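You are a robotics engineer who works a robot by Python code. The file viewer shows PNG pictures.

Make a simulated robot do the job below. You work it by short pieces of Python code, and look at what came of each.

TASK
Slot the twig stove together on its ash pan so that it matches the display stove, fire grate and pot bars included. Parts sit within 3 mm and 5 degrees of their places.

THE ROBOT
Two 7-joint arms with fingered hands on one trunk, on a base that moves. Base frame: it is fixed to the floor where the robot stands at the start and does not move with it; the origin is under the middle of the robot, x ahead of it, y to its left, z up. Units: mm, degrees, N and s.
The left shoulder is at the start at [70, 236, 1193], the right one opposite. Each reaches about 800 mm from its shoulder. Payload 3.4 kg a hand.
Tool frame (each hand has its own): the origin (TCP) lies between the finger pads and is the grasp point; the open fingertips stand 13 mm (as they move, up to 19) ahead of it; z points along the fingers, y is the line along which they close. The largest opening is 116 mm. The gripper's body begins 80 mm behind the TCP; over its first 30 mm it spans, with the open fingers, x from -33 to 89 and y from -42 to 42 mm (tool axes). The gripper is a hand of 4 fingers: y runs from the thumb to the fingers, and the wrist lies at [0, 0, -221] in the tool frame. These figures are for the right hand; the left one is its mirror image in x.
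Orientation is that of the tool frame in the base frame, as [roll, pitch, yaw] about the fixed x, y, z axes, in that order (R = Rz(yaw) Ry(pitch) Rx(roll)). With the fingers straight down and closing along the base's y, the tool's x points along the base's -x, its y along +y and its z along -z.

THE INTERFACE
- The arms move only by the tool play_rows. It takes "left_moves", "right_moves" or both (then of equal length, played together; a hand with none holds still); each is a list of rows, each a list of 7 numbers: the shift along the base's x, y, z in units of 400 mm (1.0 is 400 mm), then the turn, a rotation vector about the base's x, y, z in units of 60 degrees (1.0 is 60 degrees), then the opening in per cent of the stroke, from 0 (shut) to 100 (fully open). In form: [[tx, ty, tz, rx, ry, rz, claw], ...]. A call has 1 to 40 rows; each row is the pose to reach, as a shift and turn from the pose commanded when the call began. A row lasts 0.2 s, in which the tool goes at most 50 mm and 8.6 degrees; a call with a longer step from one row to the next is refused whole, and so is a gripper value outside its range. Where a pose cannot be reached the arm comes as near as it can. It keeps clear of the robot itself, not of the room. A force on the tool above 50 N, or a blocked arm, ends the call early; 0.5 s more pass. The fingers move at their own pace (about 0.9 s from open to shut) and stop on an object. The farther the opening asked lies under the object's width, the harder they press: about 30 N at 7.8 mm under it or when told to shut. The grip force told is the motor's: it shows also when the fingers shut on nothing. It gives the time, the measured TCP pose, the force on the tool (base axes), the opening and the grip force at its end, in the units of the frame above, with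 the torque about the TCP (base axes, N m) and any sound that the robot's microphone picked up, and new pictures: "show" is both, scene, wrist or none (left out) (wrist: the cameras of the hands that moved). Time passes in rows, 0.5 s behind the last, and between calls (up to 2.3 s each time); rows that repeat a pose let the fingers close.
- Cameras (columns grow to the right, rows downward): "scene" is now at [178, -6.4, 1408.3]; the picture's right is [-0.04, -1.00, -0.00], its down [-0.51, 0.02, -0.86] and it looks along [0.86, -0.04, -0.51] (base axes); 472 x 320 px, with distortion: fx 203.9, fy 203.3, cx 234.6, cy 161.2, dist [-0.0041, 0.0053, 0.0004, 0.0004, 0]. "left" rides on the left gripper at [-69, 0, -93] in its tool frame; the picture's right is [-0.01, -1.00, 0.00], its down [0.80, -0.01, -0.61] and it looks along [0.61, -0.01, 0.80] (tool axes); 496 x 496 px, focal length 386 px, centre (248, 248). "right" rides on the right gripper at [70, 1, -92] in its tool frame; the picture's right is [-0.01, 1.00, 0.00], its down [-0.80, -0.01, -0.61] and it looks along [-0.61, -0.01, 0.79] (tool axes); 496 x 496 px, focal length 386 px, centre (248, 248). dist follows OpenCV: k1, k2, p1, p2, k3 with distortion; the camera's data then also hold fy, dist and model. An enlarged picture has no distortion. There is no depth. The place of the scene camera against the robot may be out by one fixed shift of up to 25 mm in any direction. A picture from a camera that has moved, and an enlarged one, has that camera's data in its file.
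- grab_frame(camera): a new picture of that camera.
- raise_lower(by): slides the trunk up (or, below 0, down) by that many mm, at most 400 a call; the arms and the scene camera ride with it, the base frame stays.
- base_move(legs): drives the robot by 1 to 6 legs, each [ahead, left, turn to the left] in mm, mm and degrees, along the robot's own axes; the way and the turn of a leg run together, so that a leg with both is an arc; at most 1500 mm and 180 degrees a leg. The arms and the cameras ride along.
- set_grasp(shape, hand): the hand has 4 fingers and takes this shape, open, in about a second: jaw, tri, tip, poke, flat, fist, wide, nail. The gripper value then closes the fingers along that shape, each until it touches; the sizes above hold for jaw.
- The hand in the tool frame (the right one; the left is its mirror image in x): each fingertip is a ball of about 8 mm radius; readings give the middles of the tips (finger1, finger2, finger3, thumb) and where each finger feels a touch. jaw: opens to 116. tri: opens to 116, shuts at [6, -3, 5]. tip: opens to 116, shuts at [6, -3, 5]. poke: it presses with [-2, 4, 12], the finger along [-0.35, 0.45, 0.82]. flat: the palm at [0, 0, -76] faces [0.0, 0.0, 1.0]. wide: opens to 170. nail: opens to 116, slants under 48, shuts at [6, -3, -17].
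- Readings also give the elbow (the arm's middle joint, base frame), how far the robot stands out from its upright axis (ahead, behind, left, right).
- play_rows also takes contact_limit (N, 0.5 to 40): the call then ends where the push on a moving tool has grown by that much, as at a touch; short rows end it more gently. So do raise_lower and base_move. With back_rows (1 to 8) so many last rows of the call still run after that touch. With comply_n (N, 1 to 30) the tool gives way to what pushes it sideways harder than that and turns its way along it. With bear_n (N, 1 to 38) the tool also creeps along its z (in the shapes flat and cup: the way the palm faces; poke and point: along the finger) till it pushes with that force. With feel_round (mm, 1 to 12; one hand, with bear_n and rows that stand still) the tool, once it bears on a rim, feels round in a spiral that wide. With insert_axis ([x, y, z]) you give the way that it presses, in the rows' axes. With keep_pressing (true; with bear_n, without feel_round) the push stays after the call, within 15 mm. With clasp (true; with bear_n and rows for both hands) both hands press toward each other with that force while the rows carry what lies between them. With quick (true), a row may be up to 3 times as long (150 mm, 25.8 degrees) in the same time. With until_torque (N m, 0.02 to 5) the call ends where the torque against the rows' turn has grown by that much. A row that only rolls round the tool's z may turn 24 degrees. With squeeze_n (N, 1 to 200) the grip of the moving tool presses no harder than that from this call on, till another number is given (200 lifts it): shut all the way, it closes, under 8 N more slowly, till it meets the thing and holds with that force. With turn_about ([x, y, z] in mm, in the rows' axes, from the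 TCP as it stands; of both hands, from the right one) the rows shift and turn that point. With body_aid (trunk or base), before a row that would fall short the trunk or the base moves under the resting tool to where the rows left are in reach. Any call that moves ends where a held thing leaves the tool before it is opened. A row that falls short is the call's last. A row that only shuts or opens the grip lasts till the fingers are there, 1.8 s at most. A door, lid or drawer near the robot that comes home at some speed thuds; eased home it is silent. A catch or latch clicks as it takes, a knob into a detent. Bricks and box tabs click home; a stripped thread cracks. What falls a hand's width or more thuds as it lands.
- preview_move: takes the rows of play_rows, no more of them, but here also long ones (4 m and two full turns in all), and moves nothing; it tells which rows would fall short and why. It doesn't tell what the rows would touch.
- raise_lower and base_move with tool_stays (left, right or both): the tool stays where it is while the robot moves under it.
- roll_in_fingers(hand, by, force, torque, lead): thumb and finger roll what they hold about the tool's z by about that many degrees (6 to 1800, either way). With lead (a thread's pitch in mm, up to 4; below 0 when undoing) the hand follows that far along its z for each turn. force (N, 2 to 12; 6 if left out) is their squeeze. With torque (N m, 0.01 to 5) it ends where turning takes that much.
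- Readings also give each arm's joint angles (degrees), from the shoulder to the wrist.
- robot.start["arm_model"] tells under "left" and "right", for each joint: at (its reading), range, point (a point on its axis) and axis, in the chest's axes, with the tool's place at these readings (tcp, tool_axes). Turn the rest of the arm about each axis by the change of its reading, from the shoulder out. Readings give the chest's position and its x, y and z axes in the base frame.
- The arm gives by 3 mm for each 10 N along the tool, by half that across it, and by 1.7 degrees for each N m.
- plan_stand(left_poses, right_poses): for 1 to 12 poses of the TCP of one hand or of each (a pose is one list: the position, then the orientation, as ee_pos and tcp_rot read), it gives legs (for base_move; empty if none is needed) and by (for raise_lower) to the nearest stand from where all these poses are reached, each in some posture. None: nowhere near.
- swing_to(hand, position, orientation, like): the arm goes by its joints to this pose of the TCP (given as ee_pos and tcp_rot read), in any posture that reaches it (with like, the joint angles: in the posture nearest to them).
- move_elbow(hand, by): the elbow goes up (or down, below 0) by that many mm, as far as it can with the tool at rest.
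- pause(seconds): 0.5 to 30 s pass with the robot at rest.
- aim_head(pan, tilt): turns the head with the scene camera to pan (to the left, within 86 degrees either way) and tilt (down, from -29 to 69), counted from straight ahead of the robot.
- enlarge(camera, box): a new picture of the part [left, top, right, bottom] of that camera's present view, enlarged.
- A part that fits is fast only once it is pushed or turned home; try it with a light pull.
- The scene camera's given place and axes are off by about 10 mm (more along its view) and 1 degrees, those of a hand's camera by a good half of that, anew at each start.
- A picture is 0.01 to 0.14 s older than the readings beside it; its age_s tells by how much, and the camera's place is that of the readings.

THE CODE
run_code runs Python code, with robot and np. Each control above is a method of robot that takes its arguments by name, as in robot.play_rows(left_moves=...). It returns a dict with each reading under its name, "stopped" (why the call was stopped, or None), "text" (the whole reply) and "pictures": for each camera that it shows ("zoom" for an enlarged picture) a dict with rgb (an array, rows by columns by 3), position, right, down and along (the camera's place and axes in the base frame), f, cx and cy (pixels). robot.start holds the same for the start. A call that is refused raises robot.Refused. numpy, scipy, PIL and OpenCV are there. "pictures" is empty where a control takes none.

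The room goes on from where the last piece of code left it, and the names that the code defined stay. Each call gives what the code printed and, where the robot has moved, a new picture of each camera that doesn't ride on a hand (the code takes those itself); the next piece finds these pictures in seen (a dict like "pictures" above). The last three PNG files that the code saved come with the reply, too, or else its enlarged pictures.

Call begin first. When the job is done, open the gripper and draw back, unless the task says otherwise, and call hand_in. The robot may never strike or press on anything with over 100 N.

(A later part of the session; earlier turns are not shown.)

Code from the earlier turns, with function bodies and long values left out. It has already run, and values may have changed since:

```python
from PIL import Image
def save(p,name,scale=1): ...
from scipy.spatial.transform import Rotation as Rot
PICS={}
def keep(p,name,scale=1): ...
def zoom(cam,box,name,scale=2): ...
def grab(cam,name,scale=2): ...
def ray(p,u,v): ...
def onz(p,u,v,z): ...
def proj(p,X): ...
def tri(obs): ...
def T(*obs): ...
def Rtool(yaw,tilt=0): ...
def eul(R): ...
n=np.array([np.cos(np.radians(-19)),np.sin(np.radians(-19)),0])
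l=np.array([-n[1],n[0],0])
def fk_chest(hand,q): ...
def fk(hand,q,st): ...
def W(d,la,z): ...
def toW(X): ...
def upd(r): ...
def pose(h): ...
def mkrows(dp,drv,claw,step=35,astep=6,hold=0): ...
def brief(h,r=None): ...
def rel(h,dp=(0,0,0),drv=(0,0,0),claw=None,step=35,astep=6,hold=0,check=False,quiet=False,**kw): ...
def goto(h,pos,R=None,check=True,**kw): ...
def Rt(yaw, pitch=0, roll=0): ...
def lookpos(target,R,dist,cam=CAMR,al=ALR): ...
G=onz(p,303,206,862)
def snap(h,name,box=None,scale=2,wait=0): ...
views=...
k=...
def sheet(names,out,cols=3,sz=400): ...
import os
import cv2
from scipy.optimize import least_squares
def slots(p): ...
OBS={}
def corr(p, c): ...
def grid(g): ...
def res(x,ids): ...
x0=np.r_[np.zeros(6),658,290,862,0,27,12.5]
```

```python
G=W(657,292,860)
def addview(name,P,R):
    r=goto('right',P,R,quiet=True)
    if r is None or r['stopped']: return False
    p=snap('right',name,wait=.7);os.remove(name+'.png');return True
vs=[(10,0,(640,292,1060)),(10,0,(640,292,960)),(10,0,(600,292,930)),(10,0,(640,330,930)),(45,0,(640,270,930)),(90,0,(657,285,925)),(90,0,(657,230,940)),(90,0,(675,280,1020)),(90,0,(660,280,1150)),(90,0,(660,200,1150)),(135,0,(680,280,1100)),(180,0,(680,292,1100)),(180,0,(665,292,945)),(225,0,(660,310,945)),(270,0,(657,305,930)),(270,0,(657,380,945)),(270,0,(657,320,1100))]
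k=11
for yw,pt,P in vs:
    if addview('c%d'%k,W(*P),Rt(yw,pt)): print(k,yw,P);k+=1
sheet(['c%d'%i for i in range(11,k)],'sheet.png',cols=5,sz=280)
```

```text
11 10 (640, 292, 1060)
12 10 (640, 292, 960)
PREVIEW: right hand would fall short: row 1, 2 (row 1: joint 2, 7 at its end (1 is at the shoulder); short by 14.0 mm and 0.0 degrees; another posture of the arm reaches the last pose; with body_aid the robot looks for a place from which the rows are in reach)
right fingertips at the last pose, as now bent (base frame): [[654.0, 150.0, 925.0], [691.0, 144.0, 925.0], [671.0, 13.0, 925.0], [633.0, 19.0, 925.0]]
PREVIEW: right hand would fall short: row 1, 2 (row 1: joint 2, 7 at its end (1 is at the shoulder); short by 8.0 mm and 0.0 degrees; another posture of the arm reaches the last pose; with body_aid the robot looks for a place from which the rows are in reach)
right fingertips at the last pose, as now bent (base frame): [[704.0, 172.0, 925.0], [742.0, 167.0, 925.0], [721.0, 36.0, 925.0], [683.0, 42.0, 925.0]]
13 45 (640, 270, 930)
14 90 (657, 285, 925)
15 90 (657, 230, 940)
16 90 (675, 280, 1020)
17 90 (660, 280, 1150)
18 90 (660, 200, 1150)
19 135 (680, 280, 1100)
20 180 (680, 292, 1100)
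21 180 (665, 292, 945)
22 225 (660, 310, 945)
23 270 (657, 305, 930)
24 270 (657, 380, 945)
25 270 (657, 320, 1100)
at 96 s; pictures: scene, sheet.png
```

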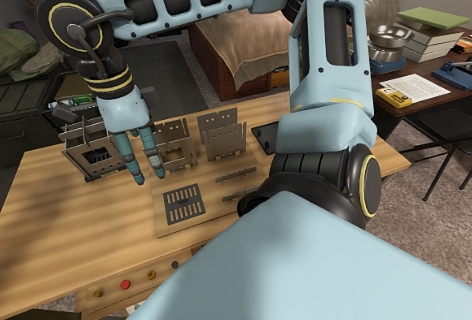

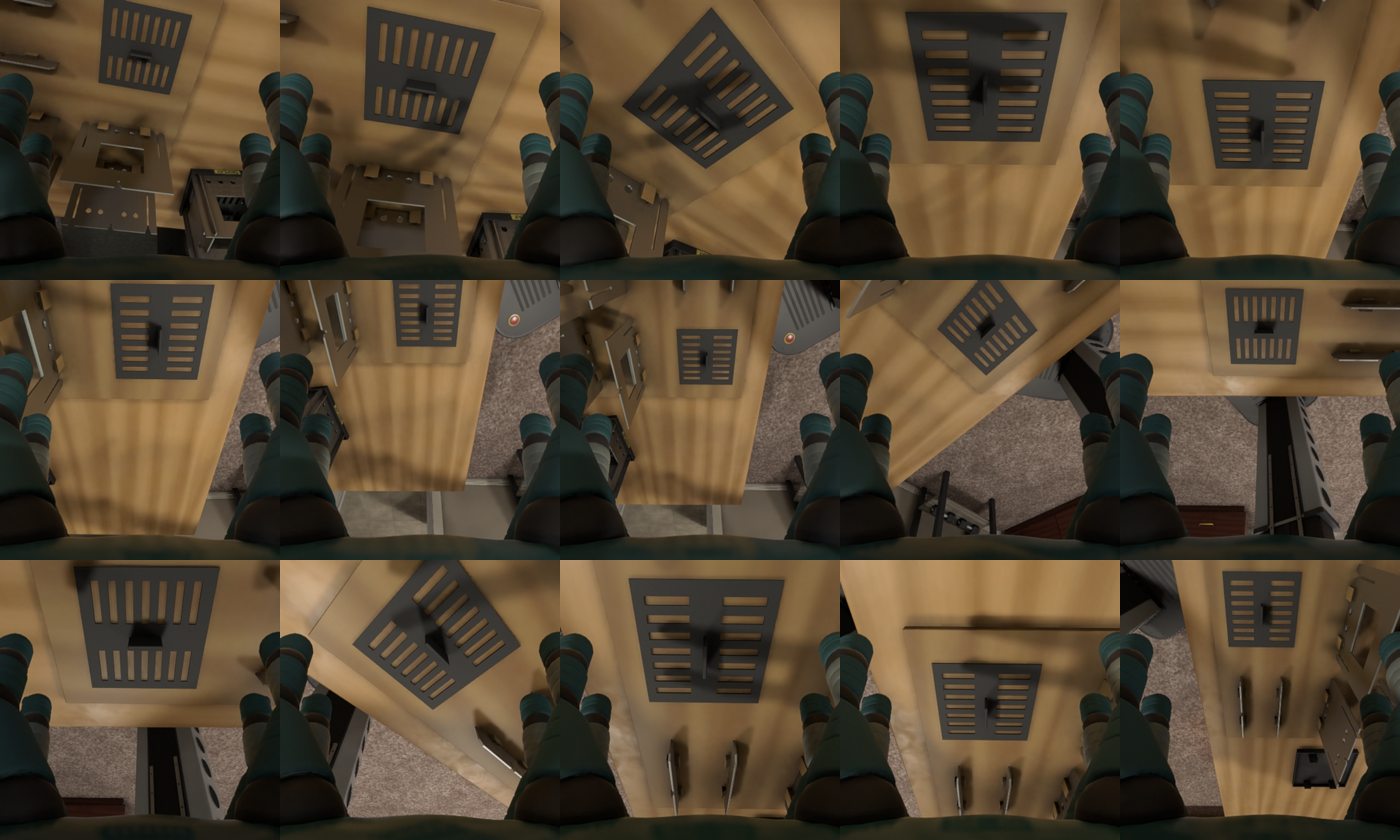

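```python
xc=np.r_[-8,10,-4,1,1,-1.5,657,292,859,0.8,28.42,13.15]
def slots2(p,x):
    q=corr(p,x[:6]);Xs=grid(x[6:12])
    im=p['rgb'].astype(np.float32)
    im=cv2.resize(im,None,fx=4,fy=4,interpolation=cv2.INTER_CUBIC)
    im=cv2.GaussianBlur(im,(0,0),2)
    ch=(im[...,0]-im[...,2])/(im[...,0]+im[...,2]+10)
    m=(ch>0.21).astype(np.uint8)
    nn,lab,stt,cen=cv2.connectedComponentsWithStats(m)
    out={}
    for i in range(1,nn):
        if 500<stt[i,4]<30000 and stt[i,1]>2:
            uv=(cen[i]+.5)/4-.5
            X=onz(q,uv[0],uv[1],x[8]);dd=np.linalg.norm(Xs-X,axis=1);j=dd.argmin()
            if dd[j]<6: out[j]=uv
    return out
OB={i:slots2(PICS['c%d'%i],xc) for i in range(26)}
print({i:len(o) for i,o in OB.items()})
ids=[i for i in range(26) if len(OB[i])>=8]
def res(x,ids,sp=.4,sr=.1,spx=.35):
    Xs=grid(x[6:12]);out=[]
    for k,i in enumerate(ids):
        e=x[12+6*k:18+6*k]
        q=corr(PICS['c%d'%i],x[:6]+e);js=list(OB[i])
        out.append((proj(q,Xs[js])-np.array([OB[i][j] for j in js])).ravel()/spx)
    E=x[12:].reshape(-1,6)
    out.append((E[:,:3]/sp).ravel());out.append((E[:,3:]/sr).ravel())
    return np.concatenate(out)
so=least_squares(res,np.r_[xc,np.zeros(6*len(ids))],args=(ids,),loss='soft_l1')
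print(np.round(so.x[:12],2).tolist(),np.sqrt(np.mean(so.fun**2)))
print(np.round(np.sqrt(np.diag(np.linalg.inv(so.jac.T@so.jac)))[:12],2).tolist())
for k,i in enumerate(ids): print(i,np.round(so.x[12+6*k:18+6*k],2).tolist())
```

```text
{0: 14, 1: 14, 2: 14, 3: 14, 4: 9, 5: 14, 6: 14, 7: 4, 8: 13, 9: 14, 10: 14, 11: 7, 12: 14, 13: 14, 14: 14, 15: 14, 16: 14, 17: 11, 18: 0, 19: 12, 20: 9, 21: 10, 22: 14, 23: 14, 24: 14, 25: 14}
[-2.68, 10.2, -2.17, 0.3, -0.21, -0.43, 656.81, 292.22, 861.6, -0.74, 27.74, 12.94] 0.9174969410504161
[0.48, 0.7, 0.79, 0.08, 0.11, 0.17, 0.18, 0.17, 1.05, 0.19, 0.07, 0.03]
0 [0.14, 0.25, -0.05, -0.08, 0.07, -0.02]
1 [-0.3, 0.18, 0.46, -0.06, -0.16, -0.0]
2 [0.17, 0.05, -0.39, -0.03, 0.07, 0.01]
3 [-0.31, -0.14, -0.1, 0.05, -0.17, -0.06]
4 [0.01, 0.26, 0.07, -0.13, 0.0, -0.04]
5 [0.14, -0.12, 0.13, 0.07, 0.07, 0.01]
6 [0.24, -0.14, -0.02, 0.05, 0.11, 0.02]
8 [-0.14, 0.1, -0.27, -0.07, -0.01, -0.0]
9 [0.07, -0.33, -0.04, 0.11, 0.03, -0.0]
10 [-0.1, -0.03, 0.05, 0.01, -0.03, -0.01]
12 [-0.44, 0.51, 0.79, -0.06, -0.04, -0.03]
13 [-0.09, -0.46, -0.02, 0.03, 0.0, -0.03]
14 [-0.1, -0.28, -0.18, 0.09, -0.16, 0.0]
15 [0.01, 0.32, 0.01, -0.1, -0.06, 0.02]
16 [0.4, -0.3, -0.47, 0.17, 0.11, 0.03]
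17 [-0.07, 0.02, 0.05, -0.02, -0.05, 0.02]
19 [0.21, 0.04, -0.04, -0.01, 0.08, 0.06]
20 [0.0, 0.09, 0.14, -0.05, 0.01, -0.02]
21 [-0.13, 0.01, 2.14, 0.02, -0.01, -0.24]
22 [-0.56, 0.14, 0.14, -0.02, -0.11, 0.02]
23 [1.33, 0.25, -0.21, -0.05, 0.12, 0.01]
24 [-0.06, -0.2, -0.39, 0.04, -0.02, 0.02]
25 [0.2, -0.24, 0.08, 0.08, 0.05, 0.1]
at 96 s; pictures: none, as the robot has not moved
```

```python
CAL={'right':so.x[:6].copy(),'left':np.zeros(6),'scene':np.zeros(6)}
GR=so.x[6:12].copy()
def C(name):
    p=PICS[name];return corr(p,CAL[p.get('hand','scene')])
def px(u,v,s=2): return (u+.5)/s-.5,(v+.5)/s-.5
def TW(*obs):
    X,e=tri([(C(nm),)+px(u,v) for nm,u,v in obs]);return toW(X),e
def ZW(nm,u,v,z): return toW(onz(C(nm),*px(u,v),z))
def rectify(nm,O,ex,ey,xr,yr,out,s=6,gstep=10,gain=1.0,lines=None):
    # O in W coords, ex/ey unit vectors in W coords; x to the right, y up
    q=C(nm);O=np.array(O,float);ex=np.array(ex,float);ey=np.array(ey,float)
    xs=xr[0]+np.arange(int((xr[1]-xr[0])*s))/s;ys=yr[1]-np.arange(int((yr[1]-yr[0])*s))/s
    XX,YY=np.meshgrid(xs,ys);Pw=O+XX[...,None]*ex+YY[...,None]*ey
    Pb=Pw[...,0:1]*n+Pw[...,1:2]*l+Pw[...,2:3]*np.array([0,0,1.])
    uv=proj(q,Pb).astype(np.float32)
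    im=cv2.remap(q['rgb'].astype(np.uint8),uv[...,0],uv[...,1],cv2.INTER_CUBIC)
    im=np.clip(255*(im/255.)**(1/gain),0,255).astype(np.uint8)
    if out is None: return im
    ov=im.copy()
    for x in np.arange(np.ceil(xr[0]/gstep)*gstep,xr[1],gstep):
        u=int(round((x-xr[0])*s));cv2.line(ov,(u,0),(u,im.shape[0]),(0,255,255),1)
    for y in np.arange(np.ceil(yr[0]/gstep)*gstep,yr[1],gstep):
        v=int(round((yr[1]-y)*s));cv2.line(ov,(0,v),(im.shape[1],v),(0,255,255),1)
    im=cv2.addWeighted(im,.75,ov,.25,0)
    for x in np.arange(np.ceil(xr[0]/gstep)*gstep,xr[1],gstep):
        cv2.putText(im,'%g'%x,(int((x-xr[0])*s)+1,12),0,.38,(255,255,0),1)
    for y in np.arange(np.ceil(yr[0]/gstep)*gstep,yr[1],gstep):
        cv2.putText(im,'%g'%y,(0,int((yr[1]-y)*s)-2),0,.38,(255,255,0),1)
    Image.fromarray(im).save(out);return im
goto('right',W(815,350,1060),Rt(270,0));snap('right','k1',wait=.7)
goto('right',W(815,190,1060),Rt(270,0));snap('right','k2',wait=.7)
goto('right',W(815,230,1060),Rt(180,0));goto('right',W(815,230,1060),Rt(90,0));snap('right','k3',wait=.7)
```

```text
right W [ 815.2  352.5 1060.7] rot [179.9, 0.1, 71.1] F [ 0.   0.  -0.2] T [-0.04, 0.07, 0.03] open 116.2 grip 0.0 q [-52.2, 139.6, 50.1, 84.3, -60.9, 81.2, -113.9] stop: None
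right W [ 813.9  185.4 1062. ] rot [-179.7, 0.0, 70.9] F [ 0.  -0.6 -0.3] T [0.02, -0.03, -0.02] open 116.2 grip 0.0 q [-33.3, 107.3, 40.4, 102.6, -74.6, 92.4, -122.1] stop: None
right W [ 816.8  231.4 1061.5] rot [179.8, 0.1, -18.9] F [-0.3 -0.1 -0.5] T [-0.01, -0.03, 0.0] open 116.2 grip 0.1 q [-36.9, 118.0, 39.5, 99.4, -68.4, 85.8, -29.5] stop: None
right W [ 812.3  230.7 1060.1] rot [179.8, -0.4, -108.8] F [-0.3  0.3 -1.5] T [-0.03, -0.01, 0.0] open 116.2 grip 0.1 q [-31.3, 121.9, 30.8, 100.0, -64.2, 81.6, 59.0] stop: None
at 110 s; pictures: scene, k1.png, k2.png, k3.png
```

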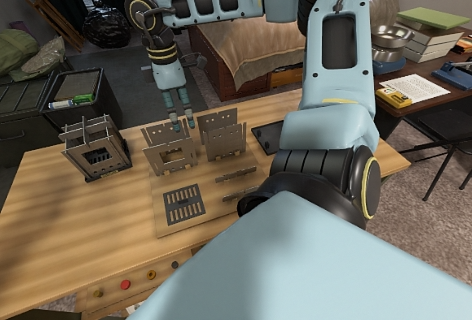

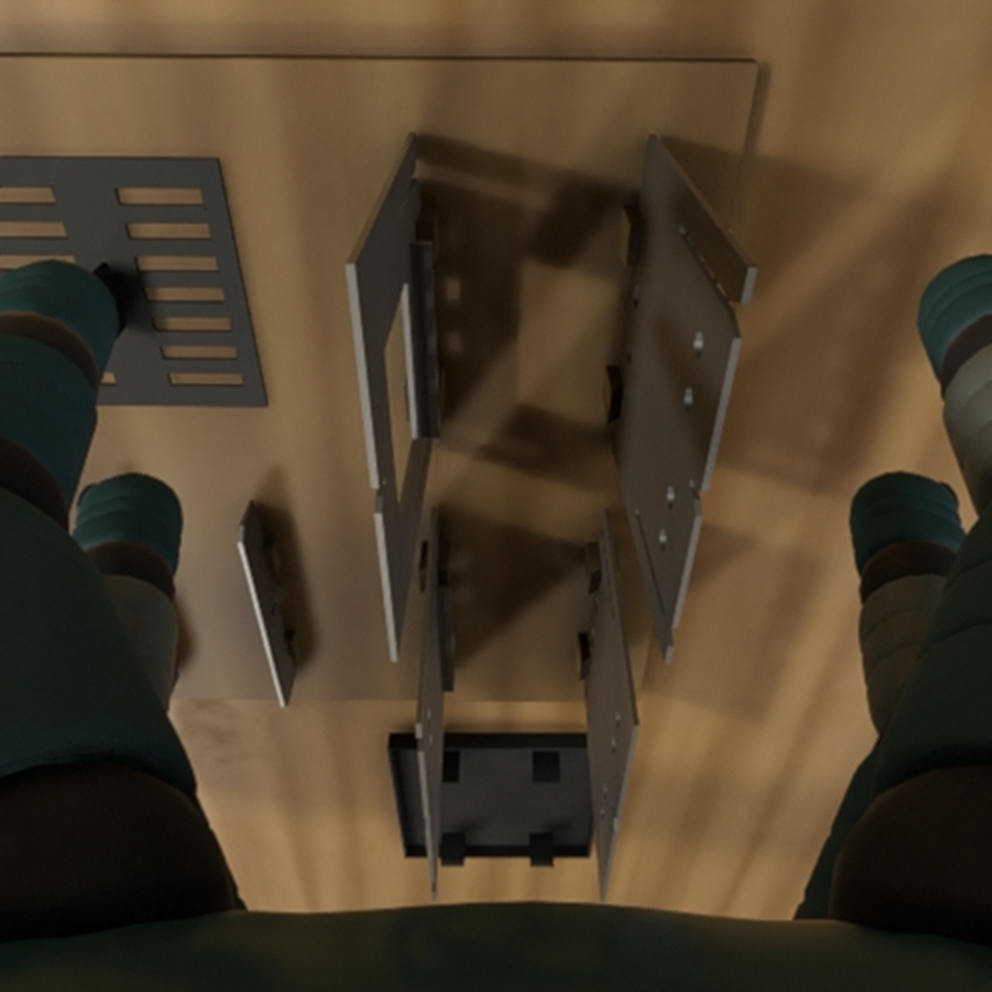

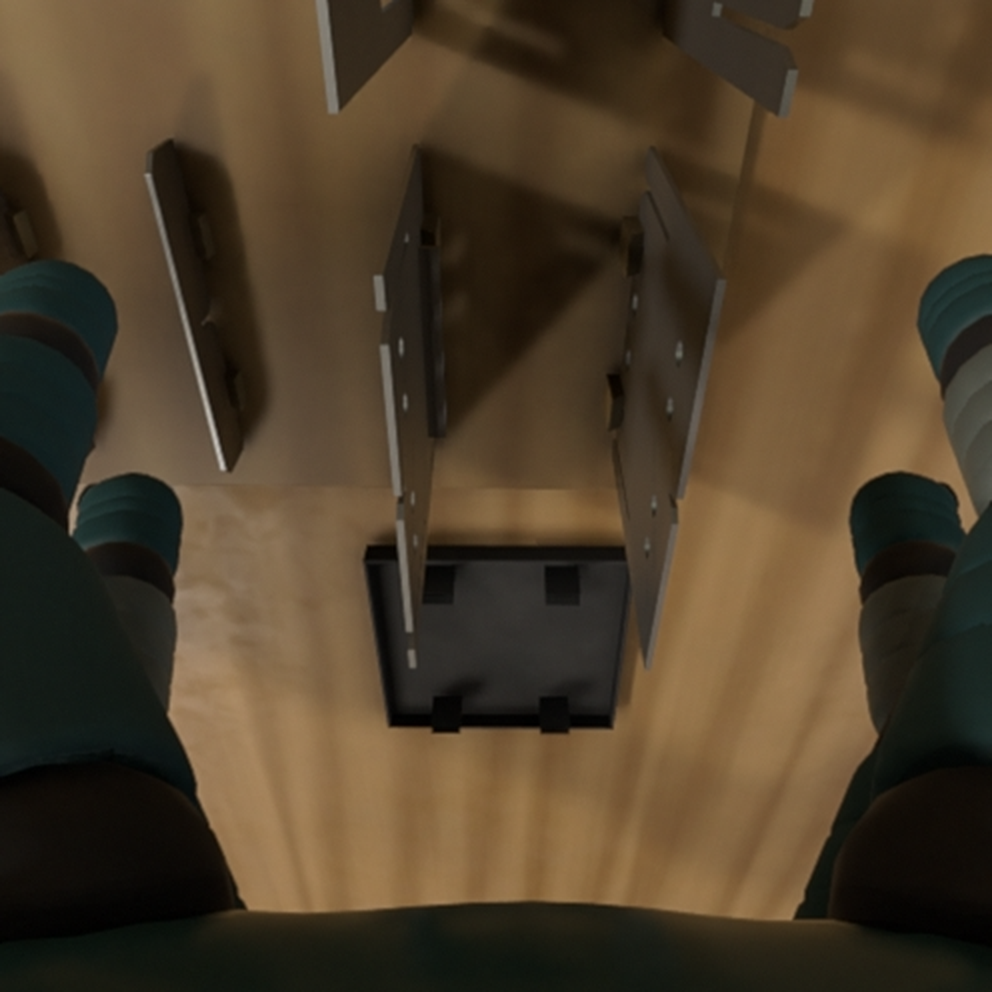

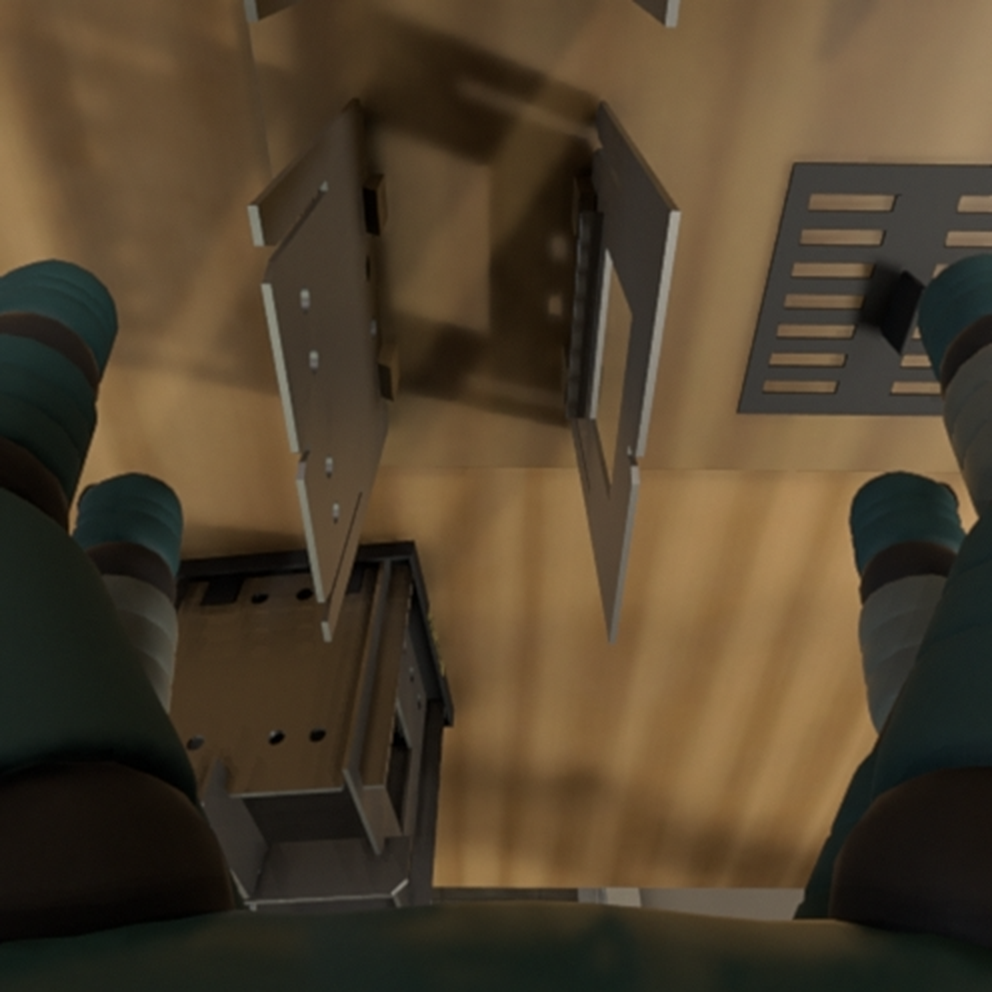

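```python
print('front L',TW(('k1',350,264),('k3',612,640)))
print('front R',TW(('k1',394,660),('k3',675,211),('k2',333,113)))
print('sideA L',TW(('k1',752,268),('k3',328,640)))
print('sideA R',TW(('k1',667,661),('k3',253,206),('k2',786,115)))
print('sideB L',TW(('k1',418,724),('k2',378,276),('k3',672,26)))
print('back L',TW(('k1',636,723),('k2',721,280),('k3',252,22)))
print('sideB R',TW(('k1',435,897),('k2',412,667)),ZW('k2',412,667,980))
print('back R',TW(('k1',604,897),('k2',648,667)),ZW('k2',648,667,980))
print('bottoms',TW(('k1',413,135),('k3',572,440)), ZW('k1',413,135,865),ZW('k3',602,105,865),ZW('k1',653,136,865),ZW('k3',354,101,865),ZW('k2',416,146,865),ZW('k2',652,147,865))
```

```text
front L (array([778.9, 352.5, 989. ]), [0.2, 0.2])
front R (array([777.2, 217.6, 989.6]), [0.5, 0.8, 1.1])
sideA L (array([869.3, 351.5, 990. ]), [0.2, 0.2])
sideA R (array([868.1, 216.8, 989.5]), [0.8, 0.6, 1.1])
sideB L (array([782.9, 183.6, 990.1]), [0.5, 0.9, 0.6])
back L (array([861.4, 182.8, 989.4]), [0.9, 1.3, 0.9])
sideB R (array([780.5,  41.6, 984.3]), [0.2, 0.2]) [779.5  36.6 980. ]
back R (array([861.1,  42.8, 984.7]), [0.1, 0.1]) [862.5  37.3 980. ]
bottoms (array([782.5, 352.9, 869.7]), [0.3, 0.3]) [781.8 351.8 865. ] [779.8 219.2 865. ] [866.5 351.1 865. ] [865.3 217.9 865. ] [779.9 182.6 865. ] [864.3 182.1 865. ]
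at 110 s; pictures: none, as the robot has not moved
```

```python
goto('right',W(700,150,1050),Rt(45,0));goto('right',W(690,115,1020),Rt(5,-10));snap('right','k4',wait=.7)
rectify('k4',(781,116,861),(0,-1,0),(0,0,1),(-80,80),(-10,140),'a.png')
goto('right',W(760,-80,1040),Rt(10,0));snap('right','p1',wait=.7)
```

```text
right W [ 701.4  149.4 1049.1] rot [179.8, 0.3, -154.2] F [0.1 0.1 0.6] T [0.01, 0.0, 0.02] open 116.2 grip 0.1 q [-10.0, 75.6, 32.8, 132.0, -86.0, 115.7, 117.2] stop: None
right W [ 691.4  118.1 1021.6] rot [-179.6, 9.1, 168.0] F [ 0.2 -0.9  0. ] T [0.02, -0.03, -0.02] open 116.2 grip 0.0 q [-37.5, 63.1, 57.8, 143.9, -98.4, 112.5, 147.4] stop: None
  !! right hand out of reach, approached as far as the arm can: row 7 (row 7: joint 4 at its end (1 is at the shoulder); short by 3.0 mm and 2.0 degrees)
right W [ 759.8  -81.1 1036.3] rot [-179.9, 0.3, 170.8] F [-0.2 -0.3  0.1] T [0.03, 0.06, 0.01] open 116.2 grip 0.0 q [-57.6, 59.9, 84.2, 106.9, -99.6, 115.6, 100.0] stop: None
at 118 s; pictures: scene, k4.png, a.png, p1.png
```

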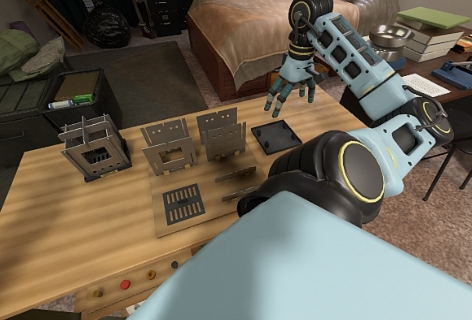

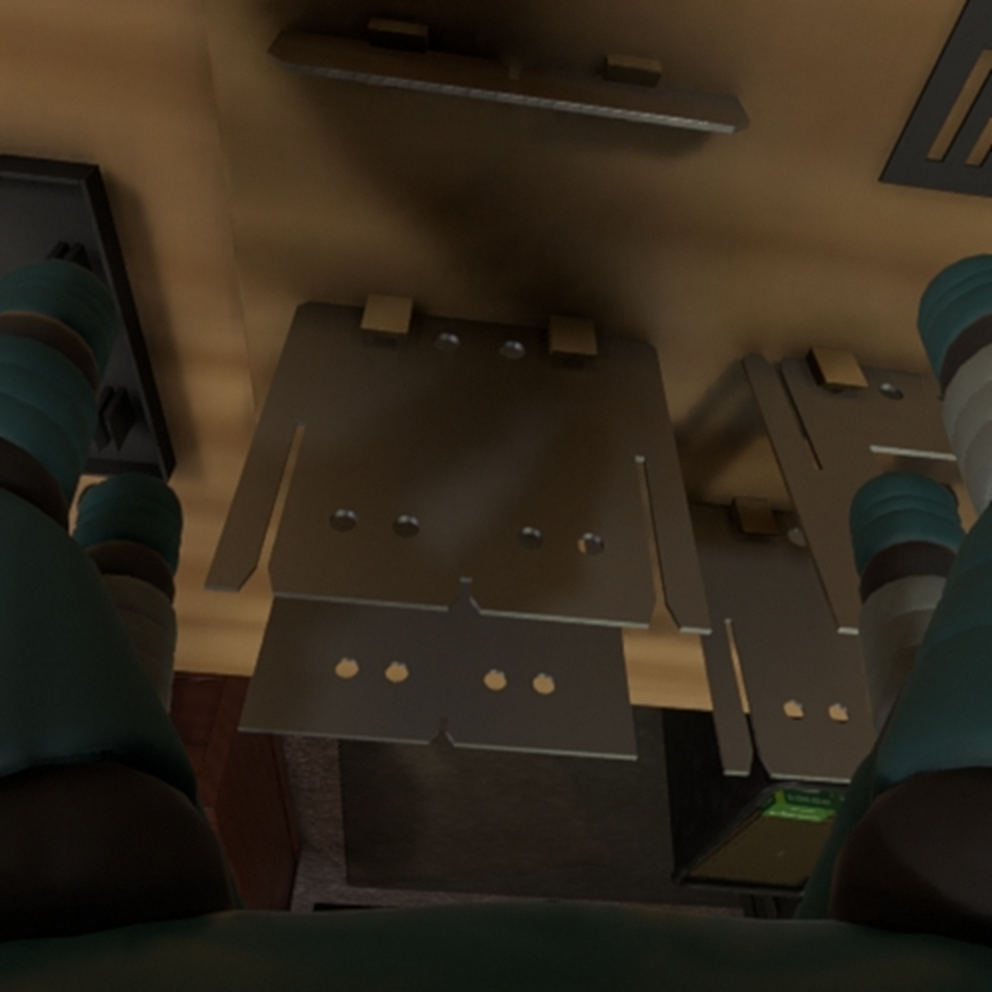

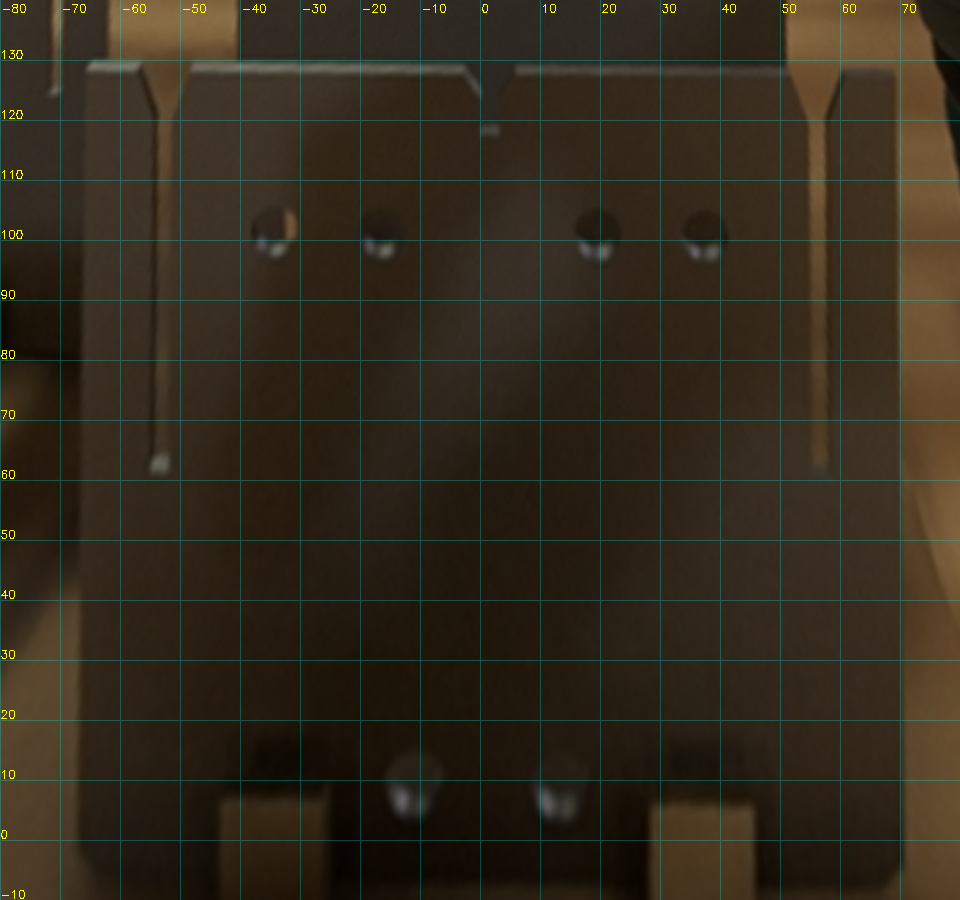

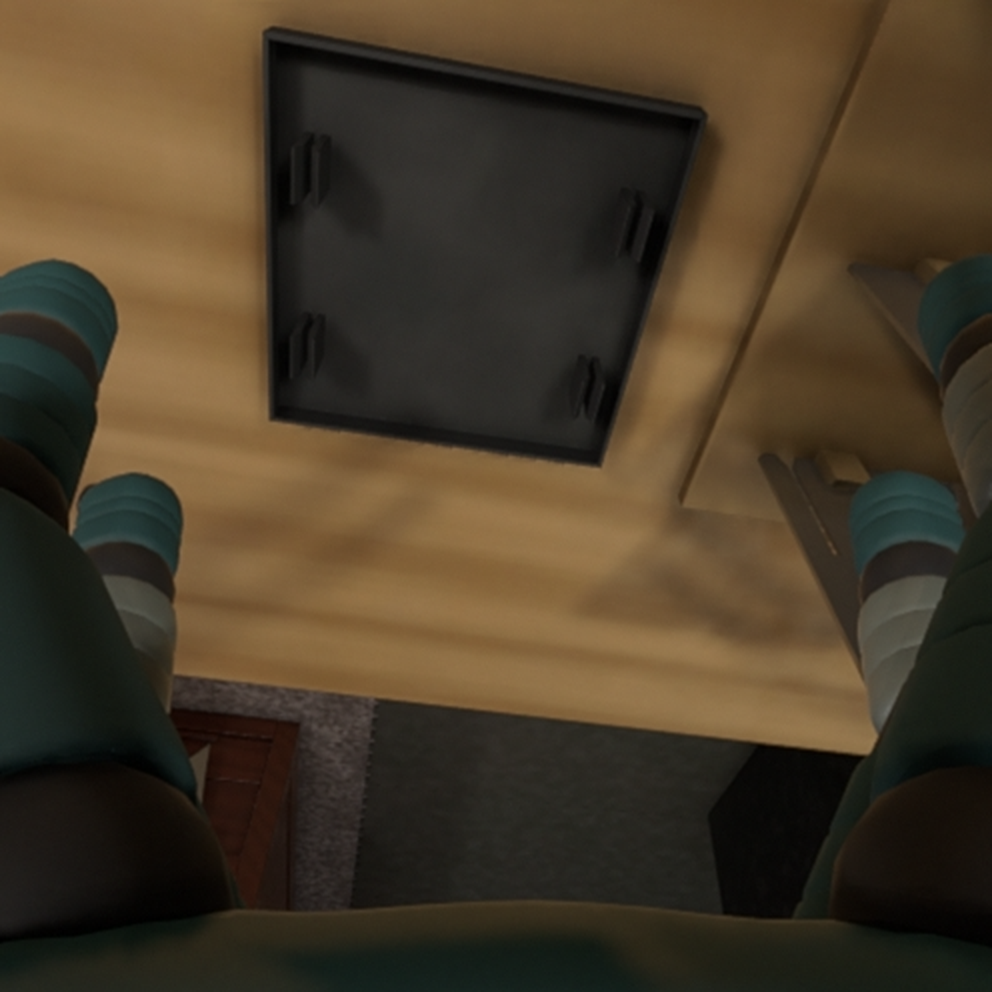

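```python
r=upd(robot.raise_lower(by=70));brief('right')
r=upd(robot.move_elbow(hand='right',by=60));brief('right');print(r['right_elbow'])
goto('right',W(790,-90,1050),Rt(90,0));goto('right',W(790,-110,1010),Rt(90,0));snap('right','p2',wait=.7)
goto('right',W(815,-85,1040),Rt(180,0));goto('right',W(815,-85,1010),Rt(180,0));snap('right','p3',wait=.7)
```

```text
right W [ 759.7  -79.8 1106. ] rot [-179.9, 0.3, 170.9] F [-0.5 -0.3  0.1] T [0.0, -0.01, -0.02] open 116.2 grip 0.0 q [-58.3, 59.8, 84.2, 107.1, -99.4, 115.0, 100.2] stop: None
right W [ 760.1  -80.  1106.2] rot [-179.9, 0.2, 170.8] F [ 0.3 -0.3  0. ] T [-0.01, -0.03, 0.02] open 116.2 grip 0.0 q [-65.6, 60.3, 88.5, 106.9, -96.3, 112.0, 100.8] stop: None
[406.8, -299.5, 1216.0]
right W [ 789.3  -90.3 1049.9] rot [-179.8, 0.0, -108.9] F [-0.7  0.8 -0.3] T [-0.03, 0.04, -0.02] open 116.2 grip 0.1 q [-54.9, 61.1, 72.5, 99.6, -104.3, 105.9, 15.6] stop: None
right W [ 791.6 -108.3 1010.4] rot [179.8, 0.2, -109.0] F [-0.3 -0.2  0.4] T [0.0, 0.0, -0.02] open 116.2 grip 0.0 q [-52.0, 58.9, 66.4, 96.0, -107.7, 101.7, 11.6] stop: None
right W [ 813.9  -86.1 1038.6] rot [179.8, -0.2, -19.1] F [0.3 0.4 1. ] T [-0.0, 0.01, -0.03] open 116.2 grip 0.1 q [-51.7, 65.5, 66.9, 94.2, -104.6, 103.1, -74.3] stop: None
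right W [ 814.   -85.9 1012.2] rot [-179.9, 0.6, -19.1] F [-0.5  0.8  0.2] T [-0.02, -0.03, -0.01] open 116.2 grip 0.0 q [-52.0, 65.0, 62.8, 93.2, -104.7, 99.0, -74.7] stop: None
at 130 s; pictures: scene, p2.png, p3.png
```

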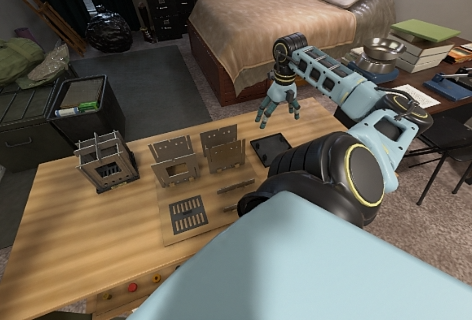

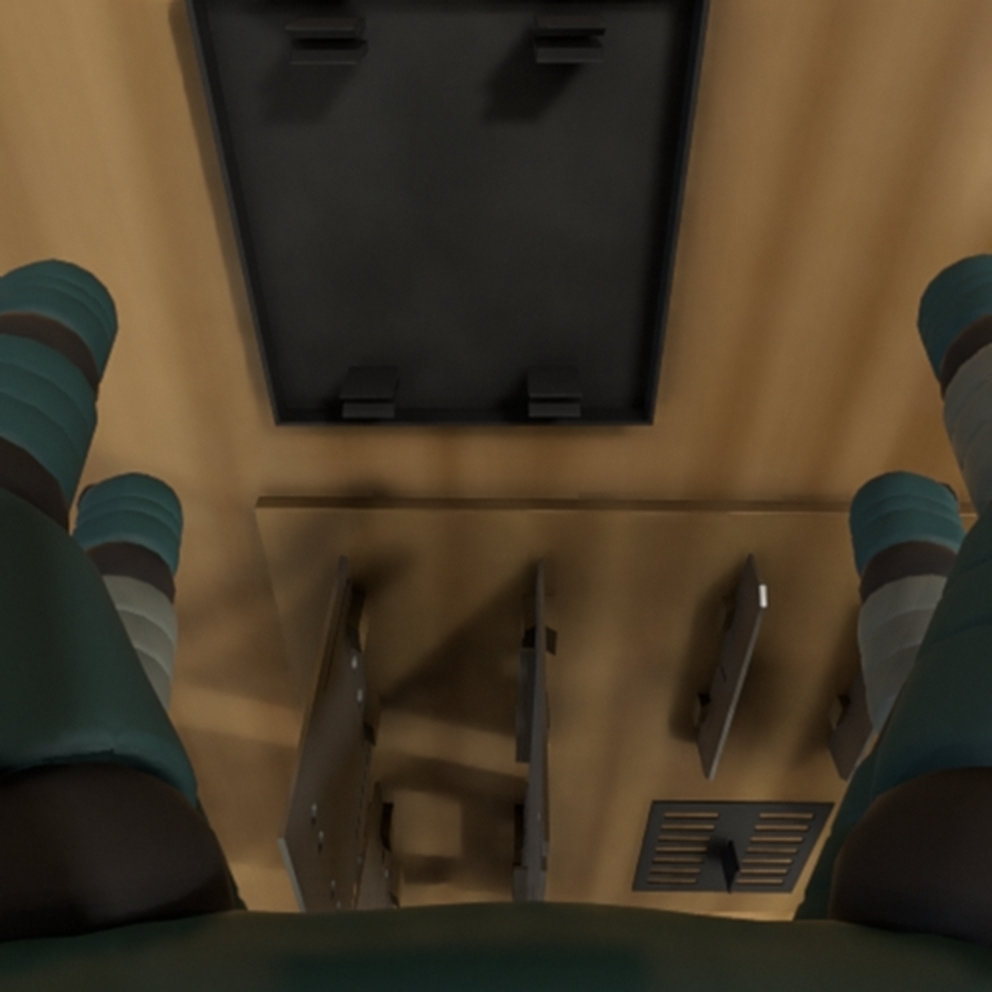

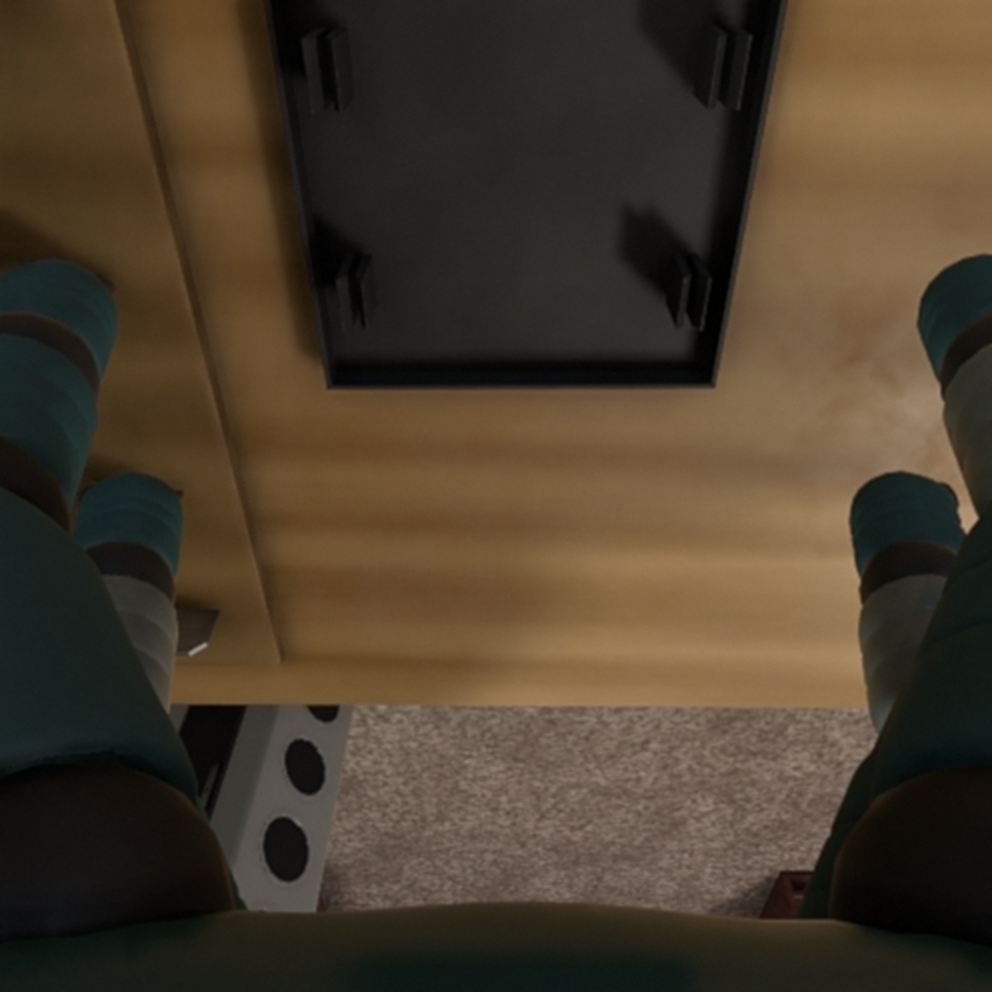

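```python
goto('right',W(880,-92,1010),Rt(180,0));snap('right','p4',wait=.7);snap('right','p4z',[128,28,388,288])
goto('right',W(805,-20,1030),Rt(270,0));snap('right','p5',wait=.7)
print('near-left',TW(('p1',706,114),('p2',654,424),('p3',327,388)))
print('near-right',TW(('p1',263,36),('p3',716,387)))
print('far-left',TW(('p1',601,465),('p2',275,424)))
```

```text
right W [ 880.4  -92.8 1007.6] rot [-179.7, -0.1, -18.6] F [-0.3 -0.2 -0.9] T [-0.03, 0.01, 0.0] open 116.2 grip 0.1 q [-48.6, 80.4, 51.0, 72.4, -96.4, 89.7, -80.8] stop: None
right W [ 805.6  -20.  1032.6] rot [179.7, 0.0, 70.9] F [-1.   0.1  0.3] T [-0.02, 0.02, 0.01] open 116.2 grip 0.1 q [-49.8, 66.9, 60.9, 103.8, -102.6, 101.4, -152.1] stop: None
near-left (array([737.9, -19.4, 863.4]), [1.1, 0.5, 1.0])
near-right (array([ 739.3, -160. ,  865.9]), [0.8, 0.8])
far-left (array([879. , -19.3, 862.6]), [0.4, 0.4])
at 136 s; pictures: scene, p4.png, p4z.png, p5.png
```

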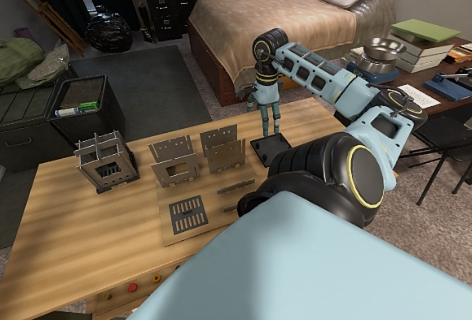

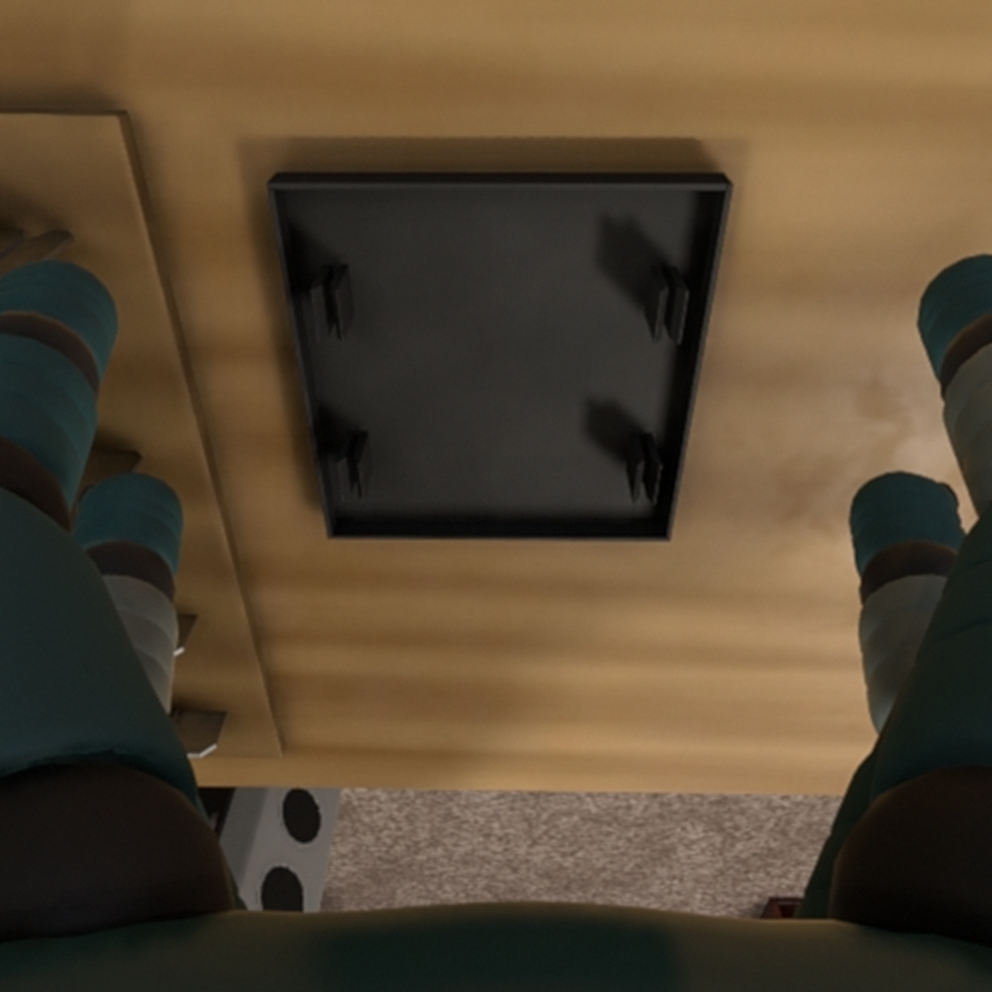

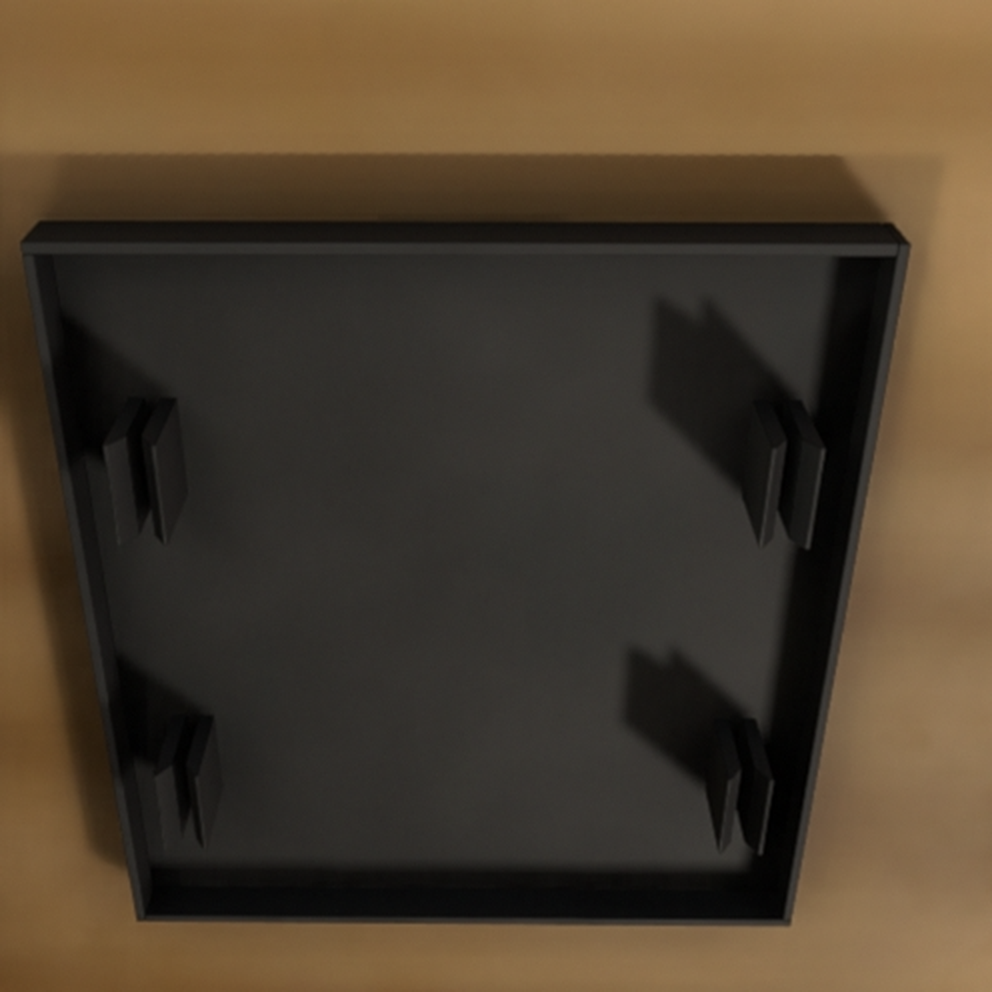

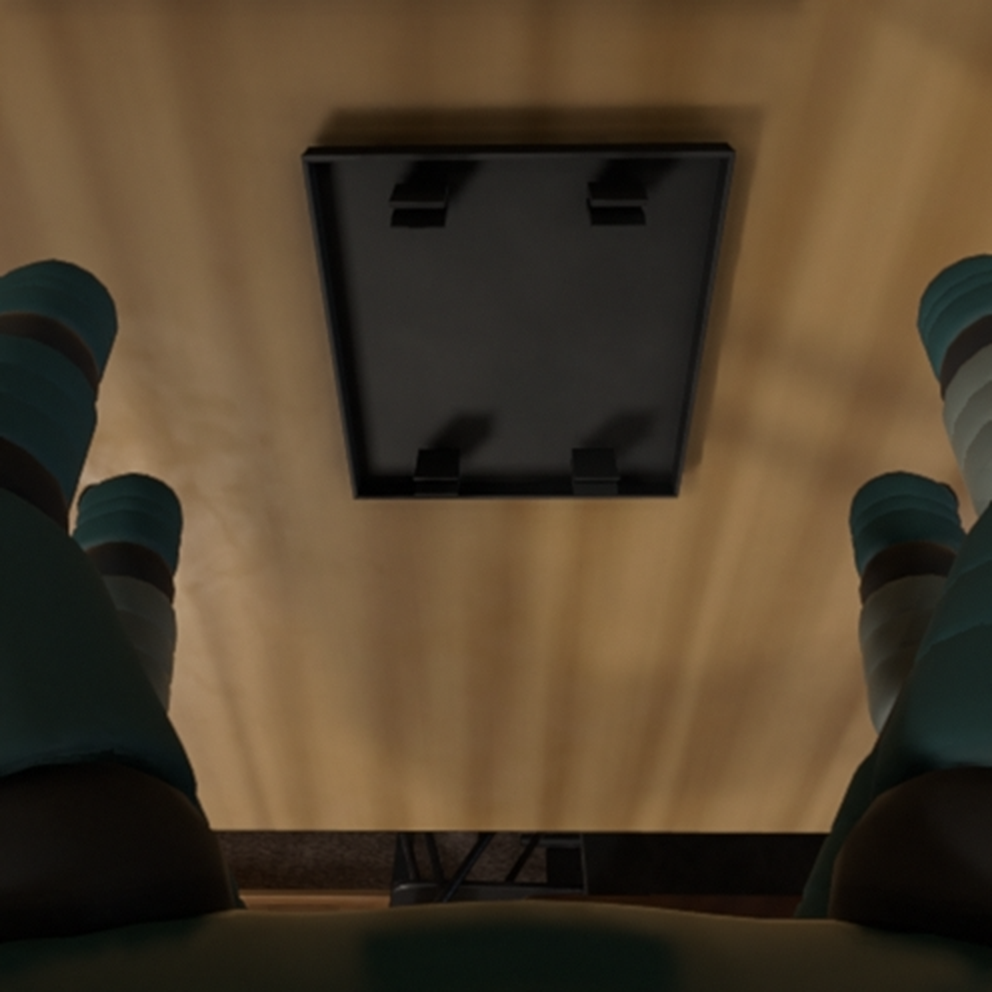

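```python
# corner keys: (sd,sl) sign in depth, lateral
PO={(-1,1):[('p1',706,114),('p2',654,424),('p3',327,388),('p4',327,539),('p5',302,153)],
    (-1,-1):[('p1',263,36),('p3',716,387),('p4',671,541),('p5',353,499)],
    (1,1):[('p1',601,465),('p2',275,424),('p4',268,183),('p4z',21,245),('p5',735,150)],
    (1,-1):[('p1',270,420),('p4',733,183),('p4z',910,245),('p5',679,497)]}
def Wp(P): P=np.asarray(P,float);return P[...,0:1]*n+P[...,1:2]*l+P[...,2:3]*np.array([0,0,1.])
def panpt(g,a,b,z):
    c_,s_=np.cos(np.radians(g[2])),np.sin(np.radians(g[2]));return np.array([g[0]+c_*a-s_*b,g[1]+s_*a+c_*b,z])
def rp(g):
    o=[]
    for (a,b),ob in PO.items():
        X=Wp(panpt(g,a*g[4],b*g[5],g[3]))
        for nm,u,v in ob:
            q=C(nm);o+=list((proj(q,X)-np.array(px(u,v)))/q['f']*np.linalg.norm(X-q['position']))
    return np.array(o)
s_=least_squares(rp,[808,-90,0,864,70,70]);print(np.round(s_.x,2).tolist(),np.round(s_.fun,1));PAN=s_.x.copy()
for k_,ob in PO.items(): print(k_,TW(*ob))
print('clip far-left outer top',TW(('p4z',103,447),('p5',647,201),('p2',342,417)))
print('clip far-left inner top',TW(('p4z',153,447),('p5',646,225),('p2',341,398)))
print('clip near-left outer top near corner',TW(('p4z',163,848),('p5',390,201),('p2',581,417)))
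print('clip far right outer',TW(('p4z',826,449),('p2',287,29)),'inner',TW(('p4z',779,449),('p2',292,62)))
rectify('p4z',(808.5,-89.5,877),(0,-1,0),(1,0,0),(-80,80),(-80,80),'a.png',gain=2)
```

```text
[809.0, -89.31, 0.2, 863.06, 70.35, 70.48] [ 1.3  0.7 -1.  -0.1  0.7 -0.4  1.7  0.4 -0.8  0.   1.9 -1.   0.2 -1.
  0.9  0.1  0.1  0.3  0.9  0.9  0.1  0.6  0.7  0.5  0.9 -0.1  0.3 -0.6
  1.3  0.1  0.8  0.3  0.7 -0.2 -0.2  0.2]
(-1, 1) (array([738.2, -18.8, 862.8]), [1.5, 0.9, 0.6, 1.4, 0.8])
(-1, -1) (array([ 739.1, -159.8,  863.9]), [1.6, 0.8, 0.9, 0.6])
(1, 1) (array([879.1, -18.7, 862.7]), [1.0, 0.3, 0.8, 1.0, 0.5])
(1, -1) (array([ 879.6, -159.5,  862.8]), [1.3, 0.7, 0.6, 0.2])
clip far-left outer top (array([850.4, -30.3, 876.6]), [1.0, 0.9, 0.1])
clip far-left inner top (array([850.4, -38. , 876.4]), [0.7, 0.6, 0.6])
clip near-left outer top near corner (array([767.5, -29.9, 875.9]), [1.0, 0.9, 1.2])
clip far right outer (array([ 850.4, -147.6,  874.9]), [0.2, 0.2]) inner (array([ 850.4, -139.9,  874.8]), [0.1, 0.1])
at 136 s; pictures: a.png
```

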